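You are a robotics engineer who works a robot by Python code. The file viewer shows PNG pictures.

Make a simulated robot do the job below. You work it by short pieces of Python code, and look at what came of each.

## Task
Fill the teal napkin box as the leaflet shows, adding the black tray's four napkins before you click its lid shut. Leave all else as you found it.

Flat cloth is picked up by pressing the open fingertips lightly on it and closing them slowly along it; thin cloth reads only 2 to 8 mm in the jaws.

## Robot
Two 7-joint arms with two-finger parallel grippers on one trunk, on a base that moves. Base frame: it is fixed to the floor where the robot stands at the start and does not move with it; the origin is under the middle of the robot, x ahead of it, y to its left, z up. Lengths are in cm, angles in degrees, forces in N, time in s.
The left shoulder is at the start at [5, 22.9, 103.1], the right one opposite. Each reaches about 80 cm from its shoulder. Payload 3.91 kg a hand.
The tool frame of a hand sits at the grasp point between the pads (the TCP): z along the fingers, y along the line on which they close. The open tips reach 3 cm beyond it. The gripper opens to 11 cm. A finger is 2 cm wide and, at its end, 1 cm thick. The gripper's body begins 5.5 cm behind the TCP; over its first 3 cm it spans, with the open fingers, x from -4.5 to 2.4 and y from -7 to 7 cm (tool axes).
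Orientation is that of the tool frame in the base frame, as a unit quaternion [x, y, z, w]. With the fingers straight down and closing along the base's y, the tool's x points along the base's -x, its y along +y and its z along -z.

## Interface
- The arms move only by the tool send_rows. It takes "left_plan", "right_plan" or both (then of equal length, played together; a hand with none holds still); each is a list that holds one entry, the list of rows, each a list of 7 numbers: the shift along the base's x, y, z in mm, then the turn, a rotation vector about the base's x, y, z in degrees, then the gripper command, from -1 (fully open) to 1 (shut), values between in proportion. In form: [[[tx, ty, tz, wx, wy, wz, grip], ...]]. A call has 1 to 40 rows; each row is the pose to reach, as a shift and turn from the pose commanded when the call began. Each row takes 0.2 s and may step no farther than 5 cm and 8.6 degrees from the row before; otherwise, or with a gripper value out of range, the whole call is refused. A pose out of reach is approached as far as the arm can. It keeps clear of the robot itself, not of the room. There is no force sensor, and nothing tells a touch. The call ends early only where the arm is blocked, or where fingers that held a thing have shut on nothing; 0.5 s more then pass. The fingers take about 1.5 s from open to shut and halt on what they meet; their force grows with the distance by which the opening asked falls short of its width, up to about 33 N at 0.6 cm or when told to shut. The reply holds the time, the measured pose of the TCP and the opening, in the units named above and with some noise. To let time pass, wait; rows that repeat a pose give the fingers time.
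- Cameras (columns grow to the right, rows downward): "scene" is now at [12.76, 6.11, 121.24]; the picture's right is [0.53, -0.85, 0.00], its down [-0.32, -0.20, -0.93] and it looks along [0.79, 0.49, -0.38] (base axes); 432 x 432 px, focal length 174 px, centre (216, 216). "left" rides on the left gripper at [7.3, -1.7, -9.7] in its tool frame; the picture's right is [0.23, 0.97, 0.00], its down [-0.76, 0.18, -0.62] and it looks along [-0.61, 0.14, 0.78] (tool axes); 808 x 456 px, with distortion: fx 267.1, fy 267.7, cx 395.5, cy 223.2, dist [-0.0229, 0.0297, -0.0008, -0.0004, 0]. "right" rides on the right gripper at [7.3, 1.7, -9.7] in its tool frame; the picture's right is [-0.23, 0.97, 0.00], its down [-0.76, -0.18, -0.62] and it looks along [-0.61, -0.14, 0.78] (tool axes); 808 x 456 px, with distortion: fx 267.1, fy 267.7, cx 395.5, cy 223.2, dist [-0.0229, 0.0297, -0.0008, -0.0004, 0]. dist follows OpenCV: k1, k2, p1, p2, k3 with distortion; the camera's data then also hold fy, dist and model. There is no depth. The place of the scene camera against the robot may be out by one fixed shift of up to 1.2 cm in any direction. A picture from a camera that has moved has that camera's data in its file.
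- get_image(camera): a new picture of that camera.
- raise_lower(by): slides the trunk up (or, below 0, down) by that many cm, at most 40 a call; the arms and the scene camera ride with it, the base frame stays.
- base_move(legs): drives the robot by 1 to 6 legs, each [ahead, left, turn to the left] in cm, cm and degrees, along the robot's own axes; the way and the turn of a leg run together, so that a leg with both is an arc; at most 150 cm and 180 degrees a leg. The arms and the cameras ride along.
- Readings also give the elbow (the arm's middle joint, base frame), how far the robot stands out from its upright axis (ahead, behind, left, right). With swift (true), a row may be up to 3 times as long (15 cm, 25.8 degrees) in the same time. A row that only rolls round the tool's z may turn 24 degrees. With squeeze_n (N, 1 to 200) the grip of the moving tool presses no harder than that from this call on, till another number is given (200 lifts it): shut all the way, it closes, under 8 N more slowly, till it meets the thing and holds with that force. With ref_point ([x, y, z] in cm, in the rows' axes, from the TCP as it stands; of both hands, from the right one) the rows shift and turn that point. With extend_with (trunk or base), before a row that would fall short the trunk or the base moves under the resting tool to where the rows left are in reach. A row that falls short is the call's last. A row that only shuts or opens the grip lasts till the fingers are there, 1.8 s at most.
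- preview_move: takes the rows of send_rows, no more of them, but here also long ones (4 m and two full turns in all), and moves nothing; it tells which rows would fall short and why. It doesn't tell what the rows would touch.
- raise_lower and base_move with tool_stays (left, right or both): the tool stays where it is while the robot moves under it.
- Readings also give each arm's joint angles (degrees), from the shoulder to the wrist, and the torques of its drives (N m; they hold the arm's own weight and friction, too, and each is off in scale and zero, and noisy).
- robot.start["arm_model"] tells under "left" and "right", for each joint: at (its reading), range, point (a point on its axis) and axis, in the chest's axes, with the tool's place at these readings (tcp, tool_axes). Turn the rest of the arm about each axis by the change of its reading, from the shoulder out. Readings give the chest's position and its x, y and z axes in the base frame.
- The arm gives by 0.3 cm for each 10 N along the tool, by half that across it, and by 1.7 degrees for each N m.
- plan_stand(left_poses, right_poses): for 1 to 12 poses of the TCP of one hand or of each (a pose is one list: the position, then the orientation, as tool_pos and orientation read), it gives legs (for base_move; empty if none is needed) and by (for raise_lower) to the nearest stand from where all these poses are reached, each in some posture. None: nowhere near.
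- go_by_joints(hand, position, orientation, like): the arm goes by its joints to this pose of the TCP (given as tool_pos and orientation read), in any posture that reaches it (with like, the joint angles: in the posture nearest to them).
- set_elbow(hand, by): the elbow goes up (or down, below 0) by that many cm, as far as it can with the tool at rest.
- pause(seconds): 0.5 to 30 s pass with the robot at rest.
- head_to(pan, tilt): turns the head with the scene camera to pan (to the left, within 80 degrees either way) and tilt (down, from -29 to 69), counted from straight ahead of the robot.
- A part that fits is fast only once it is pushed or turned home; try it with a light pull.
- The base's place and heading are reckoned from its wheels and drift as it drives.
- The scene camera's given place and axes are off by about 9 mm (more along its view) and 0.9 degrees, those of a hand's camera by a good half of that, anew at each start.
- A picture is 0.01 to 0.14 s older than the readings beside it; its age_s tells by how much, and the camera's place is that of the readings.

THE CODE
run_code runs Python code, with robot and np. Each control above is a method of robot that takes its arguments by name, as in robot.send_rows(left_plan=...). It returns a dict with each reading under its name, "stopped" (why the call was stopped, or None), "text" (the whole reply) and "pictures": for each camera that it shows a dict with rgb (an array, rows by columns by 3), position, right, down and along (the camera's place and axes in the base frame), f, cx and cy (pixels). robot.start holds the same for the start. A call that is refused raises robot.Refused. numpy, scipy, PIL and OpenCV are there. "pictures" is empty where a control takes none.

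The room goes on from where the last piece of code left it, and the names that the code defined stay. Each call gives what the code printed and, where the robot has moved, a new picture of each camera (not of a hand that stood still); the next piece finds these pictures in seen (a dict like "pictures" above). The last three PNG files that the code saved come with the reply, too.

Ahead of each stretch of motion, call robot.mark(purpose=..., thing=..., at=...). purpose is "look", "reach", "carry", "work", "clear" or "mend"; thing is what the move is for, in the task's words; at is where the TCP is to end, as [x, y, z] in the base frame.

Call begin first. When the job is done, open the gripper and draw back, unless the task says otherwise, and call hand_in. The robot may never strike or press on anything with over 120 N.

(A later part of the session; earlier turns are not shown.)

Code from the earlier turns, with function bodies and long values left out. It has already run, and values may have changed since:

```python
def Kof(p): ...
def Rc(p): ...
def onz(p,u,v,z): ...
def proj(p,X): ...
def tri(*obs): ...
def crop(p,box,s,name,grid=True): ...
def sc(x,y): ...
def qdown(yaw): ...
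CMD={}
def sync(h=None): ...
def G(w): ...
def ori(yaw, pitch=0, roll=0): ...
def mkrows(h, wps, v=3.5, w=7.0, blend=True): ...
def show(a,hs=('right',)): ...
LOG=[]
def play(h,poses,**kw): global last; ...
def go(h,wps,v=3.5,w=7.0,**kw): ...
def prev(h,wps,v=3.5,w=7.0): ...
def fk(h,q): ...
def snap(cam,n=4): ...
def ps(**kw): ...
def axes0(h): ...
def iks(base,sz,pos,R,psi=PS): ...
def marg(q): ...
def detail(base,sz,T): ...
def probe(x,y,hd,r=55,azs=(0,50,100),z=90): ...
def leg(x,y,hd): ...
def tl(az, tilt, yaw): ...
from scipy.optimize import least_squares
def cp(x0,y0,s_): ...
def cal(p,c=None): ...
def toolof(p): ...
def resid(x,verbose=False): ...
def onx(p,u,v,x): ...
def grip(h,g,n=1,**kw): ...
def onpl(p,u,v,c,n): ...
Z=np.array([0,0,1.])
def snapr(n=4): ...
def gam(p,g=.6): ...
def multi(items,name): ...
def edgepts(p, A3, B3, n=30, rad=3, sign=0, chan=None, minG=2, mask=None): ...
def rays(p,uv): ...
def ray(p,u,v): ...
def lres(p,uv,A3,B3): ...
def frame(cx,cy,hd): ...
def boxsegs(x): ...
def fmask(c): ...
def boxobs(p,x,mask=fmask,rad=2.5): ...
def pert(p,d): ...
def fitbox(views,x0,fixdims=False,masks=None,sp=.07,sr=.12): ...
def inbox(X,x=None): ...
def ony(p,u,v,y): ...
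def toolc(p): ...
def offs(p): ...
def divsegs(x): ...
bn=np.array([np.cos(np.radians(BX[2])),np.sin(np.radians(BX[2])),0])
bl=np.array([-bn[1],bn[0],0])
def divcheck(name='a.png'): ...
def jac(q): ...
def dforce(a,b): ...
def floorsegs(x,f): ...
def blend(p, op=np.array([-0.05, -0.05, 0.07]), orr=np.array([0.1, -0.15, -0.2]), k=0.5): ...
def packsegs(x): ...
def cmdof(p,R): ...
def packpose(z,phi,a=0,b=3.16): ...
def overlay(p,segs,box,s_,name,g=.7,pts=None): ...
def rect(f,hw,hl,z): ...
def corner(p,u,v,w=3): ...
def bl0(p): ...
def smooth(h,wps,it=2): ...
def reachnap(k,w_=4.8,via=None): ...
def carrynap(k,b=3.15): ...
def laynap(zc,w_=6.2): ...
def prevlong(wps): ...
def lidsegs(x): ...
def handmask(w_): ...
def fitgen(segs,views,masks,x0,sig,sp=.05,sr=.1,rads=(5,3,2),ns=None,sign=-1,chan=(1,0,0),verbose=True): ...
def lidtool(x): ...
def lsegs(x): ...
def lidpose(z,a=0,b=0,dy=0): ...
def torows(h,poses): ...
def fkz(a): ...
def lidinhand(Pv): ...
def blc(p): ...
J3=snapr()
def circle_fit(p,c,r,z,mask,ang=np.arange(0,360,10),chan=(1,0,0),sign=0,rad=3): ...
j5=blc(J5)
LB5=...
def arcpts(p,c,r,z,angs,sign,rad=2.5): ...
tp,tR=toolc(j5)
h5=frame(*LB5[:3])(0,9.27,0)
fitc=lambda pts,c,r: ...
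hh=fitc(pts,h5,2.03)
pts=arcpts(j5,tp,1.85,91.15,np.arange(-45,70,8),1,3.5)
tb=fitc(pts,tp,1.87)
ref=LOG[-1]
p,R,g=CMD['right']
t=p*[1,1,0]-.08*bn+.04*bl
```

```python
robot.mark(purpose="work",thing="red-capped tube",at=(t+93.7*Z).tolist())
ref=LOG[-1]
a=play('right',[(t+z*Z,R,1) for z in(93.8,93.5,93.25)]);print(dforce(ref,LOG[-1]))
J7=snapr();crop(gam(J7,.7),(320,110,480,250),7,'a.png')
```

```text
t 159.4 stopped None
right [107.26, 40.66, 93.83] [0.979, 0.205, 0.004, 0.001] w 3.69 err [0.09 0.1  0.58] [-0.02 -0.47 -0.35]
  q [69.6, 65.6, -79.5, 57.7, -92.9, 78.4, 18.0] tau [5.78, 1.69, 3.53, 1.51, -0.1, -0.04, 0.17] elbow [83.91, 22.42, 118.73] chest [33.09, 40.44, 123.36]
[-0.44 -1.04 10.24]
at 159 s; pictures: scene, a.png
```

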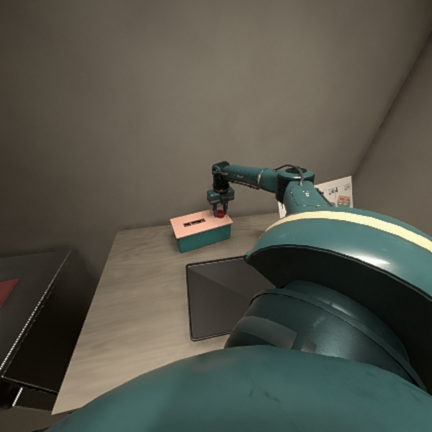

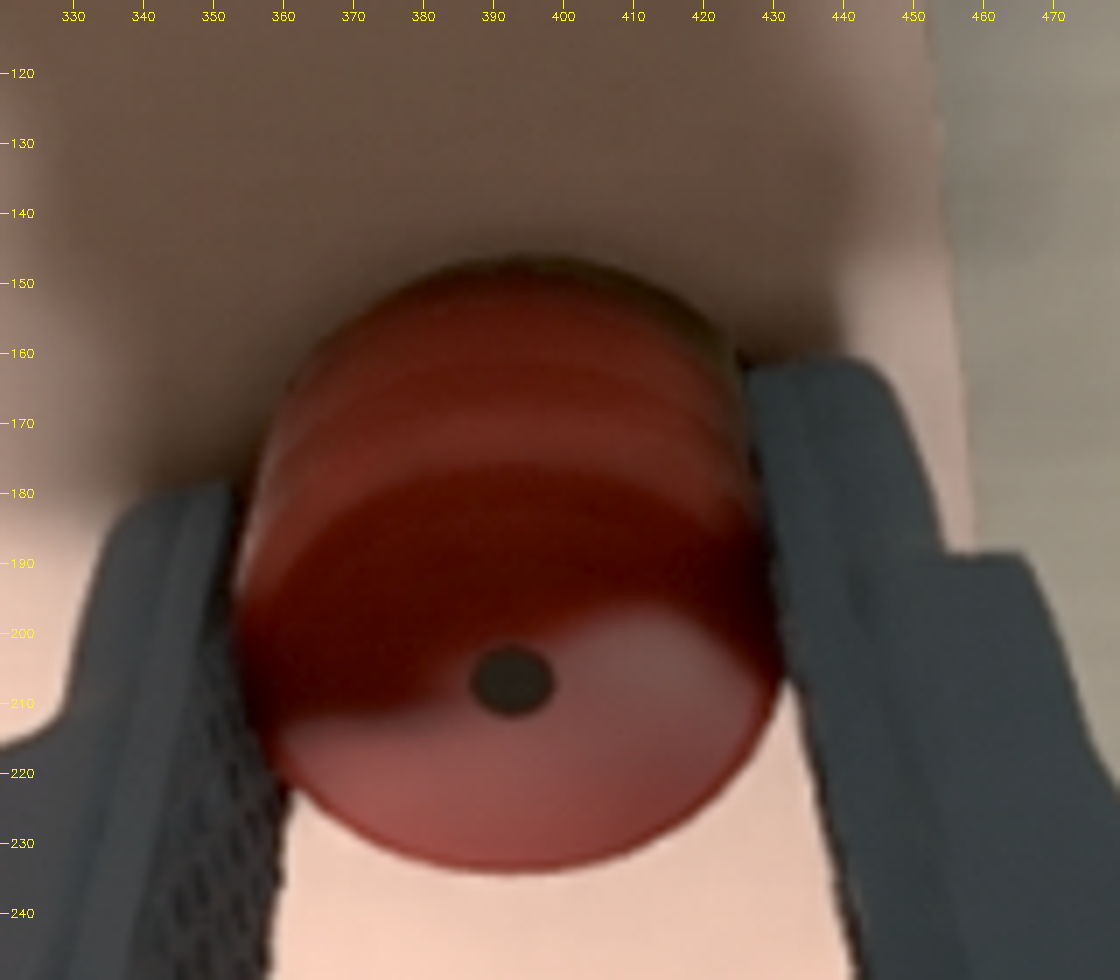

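```python
robot.mark(purpose="clear",thing="red-capped tube",at=[92,45,107])
play('right',[(t+93.75*Z,R,1),(t+93.75*Z,R,G(5.5))])
go('right',smooth('right',[(t+101*Z,None,G(8.5)),([92,45,107],tl(24,25,204),-1)]),v=3)
F1=snapr();SF=snap('scene');crop(SF,(150,170,370,350),6,'a.png')
f1=blc(F1);LBF,_=fitgen(lidsegs,[f1],[handmask(11)],LB5,np.array([2,2,3,.3]+[.003]*5));print(LBF)
crop(gam(F1,.8),(180,0,560,160),4,'b.png')
```

```text
t 160.1 stopped None
right [107.12, 40.54, 93.77] [0.978, 0.208, 0.002, -0.001] w 5.51 err [-0.05 -0.02  0.02] [ 0.16 -0.2   0.01]
  q [69.6, 65.8, -79.5, 58.2, -92.8, 78.6, 17.9] tau [9.19, 4.18, 5.5, 1.3, -0.19, 0.05, 0.1] elbow [83.73, 22.19, 118.77] chest [33.19, 40.31, 123.5]
t 162.5 stopped None
right [91.91, 44.97, 107.1] [0.955, 0.2, 0.213, -0.046] w 10.76 err [-0.09 -0.03  0.1 ] [ 0.21 -0.1  -0.31]
  q [75.1, 87.8, -73.2, 122.3, -111.6, 79.7, 62.3] tau [5.38, 2.21, 6.51, 0.72, -0.57, -0.09, 0.1] elbow [79.83, 12.13, 122.82] chest [33.22, 40.32, 123.51]
[-0.   -0.    0.   -0.02  0.    0.  ] [(36, -0.01), (17, -0.07), (5, -0.26), (10, 0.18), (12, 0.08), (4, -0.29), (12, 0.14), (4, 0.29)]
[103.54  49.09 204.14  90.2    6.42  12.75   1.4    1.64  -8.2 ]
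at 162 s; pictures: scene, right, a.png, b.png
```

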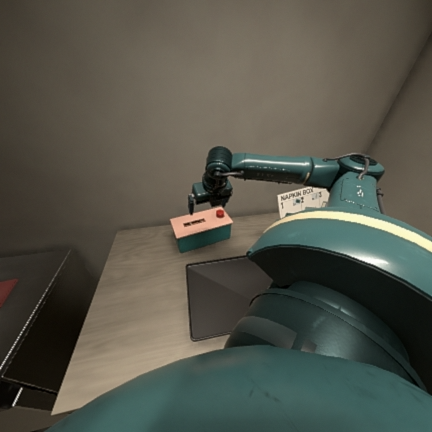

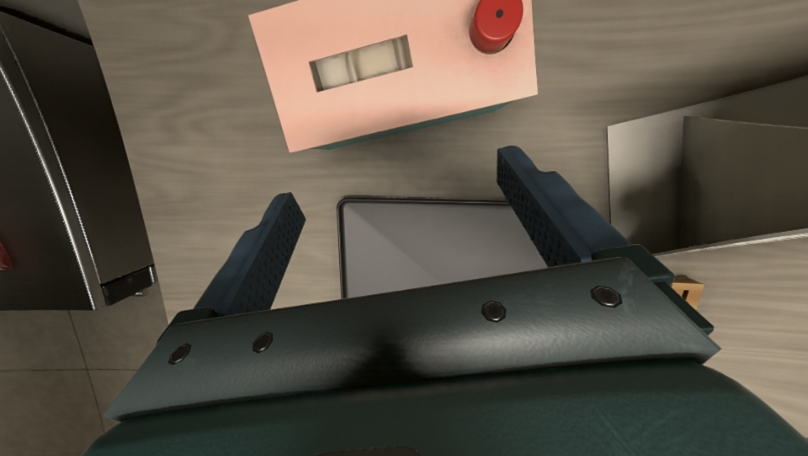

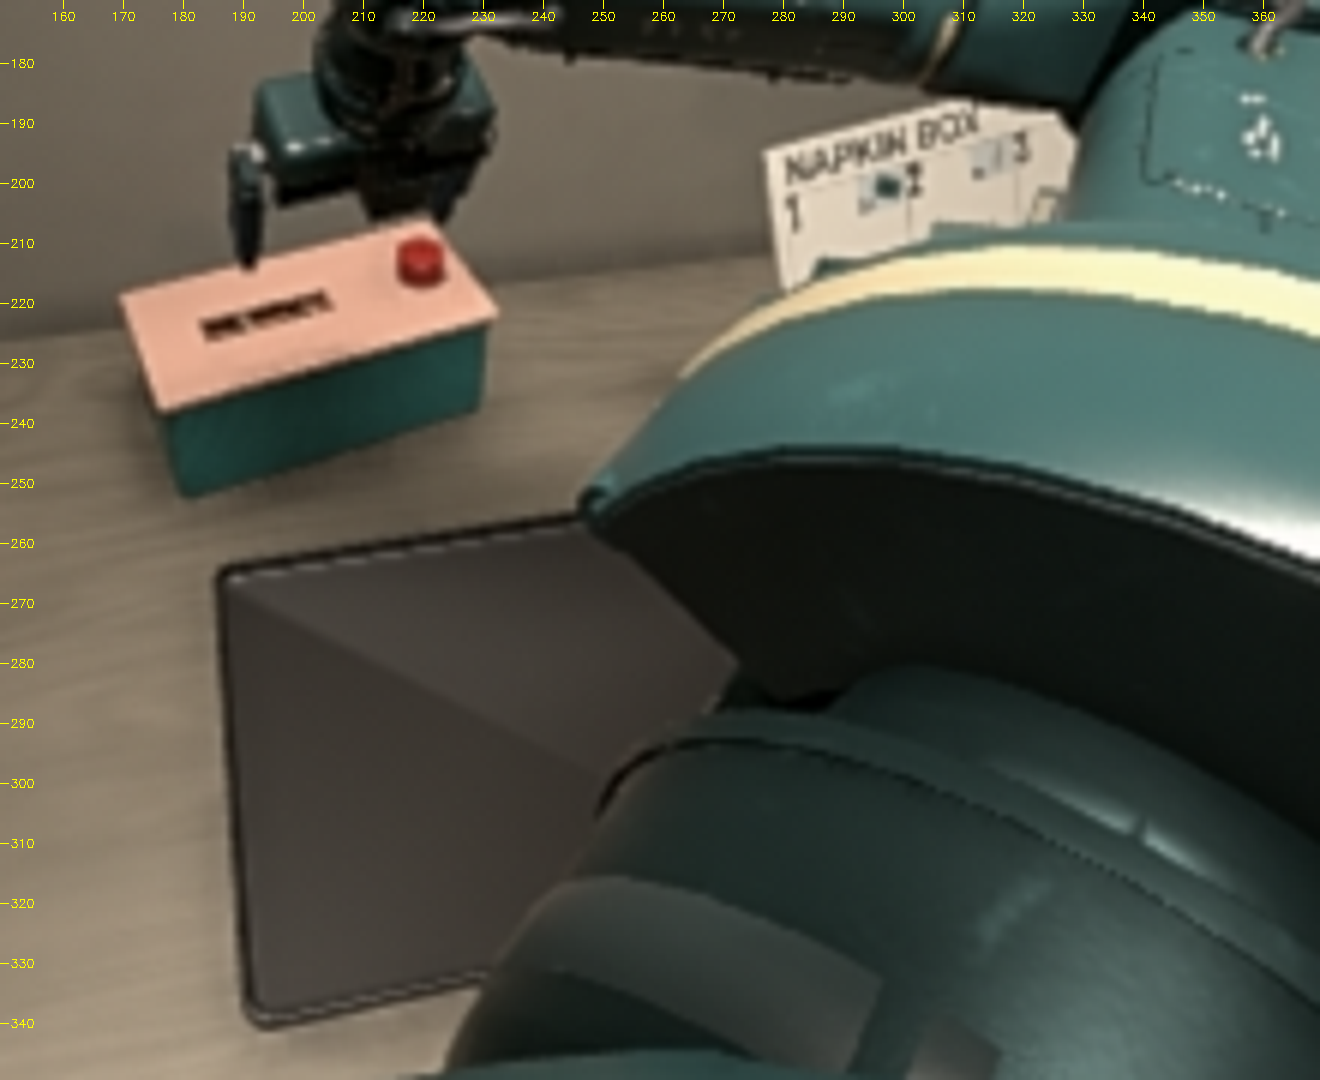

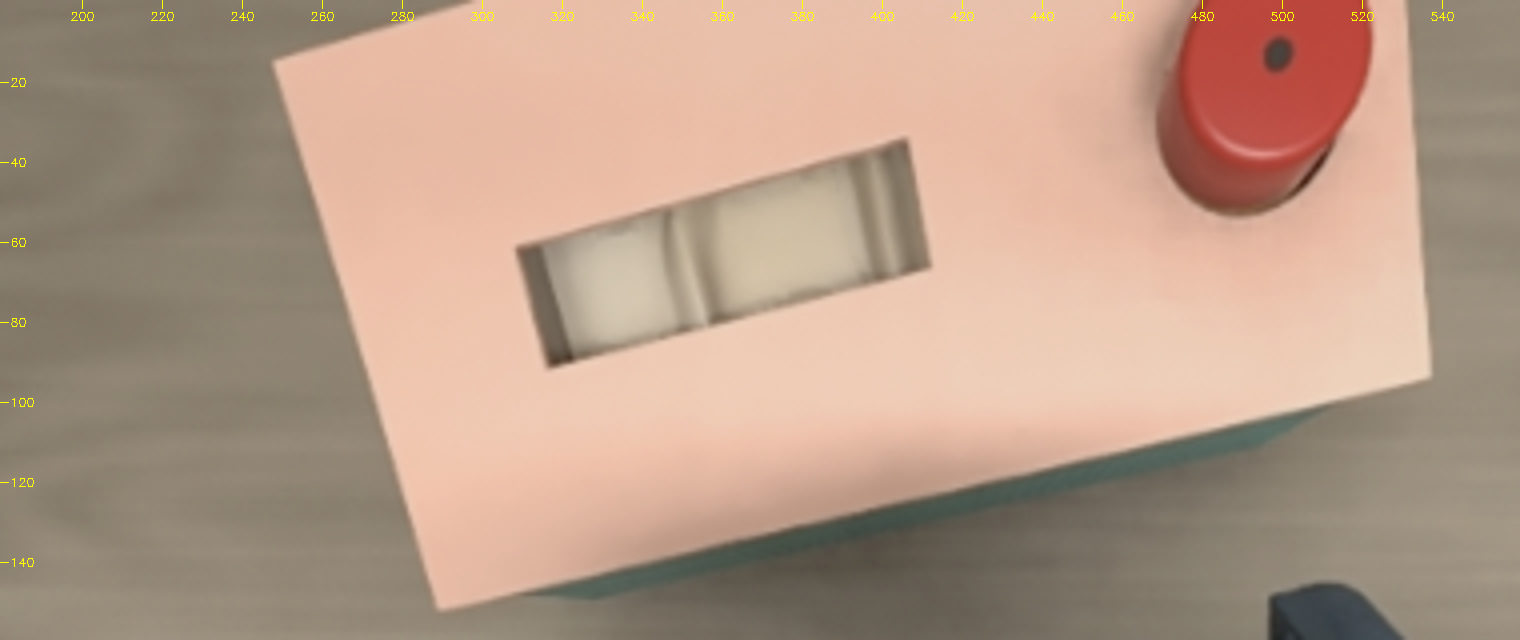

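Request:
hand_in()

```text
Handed in.
```

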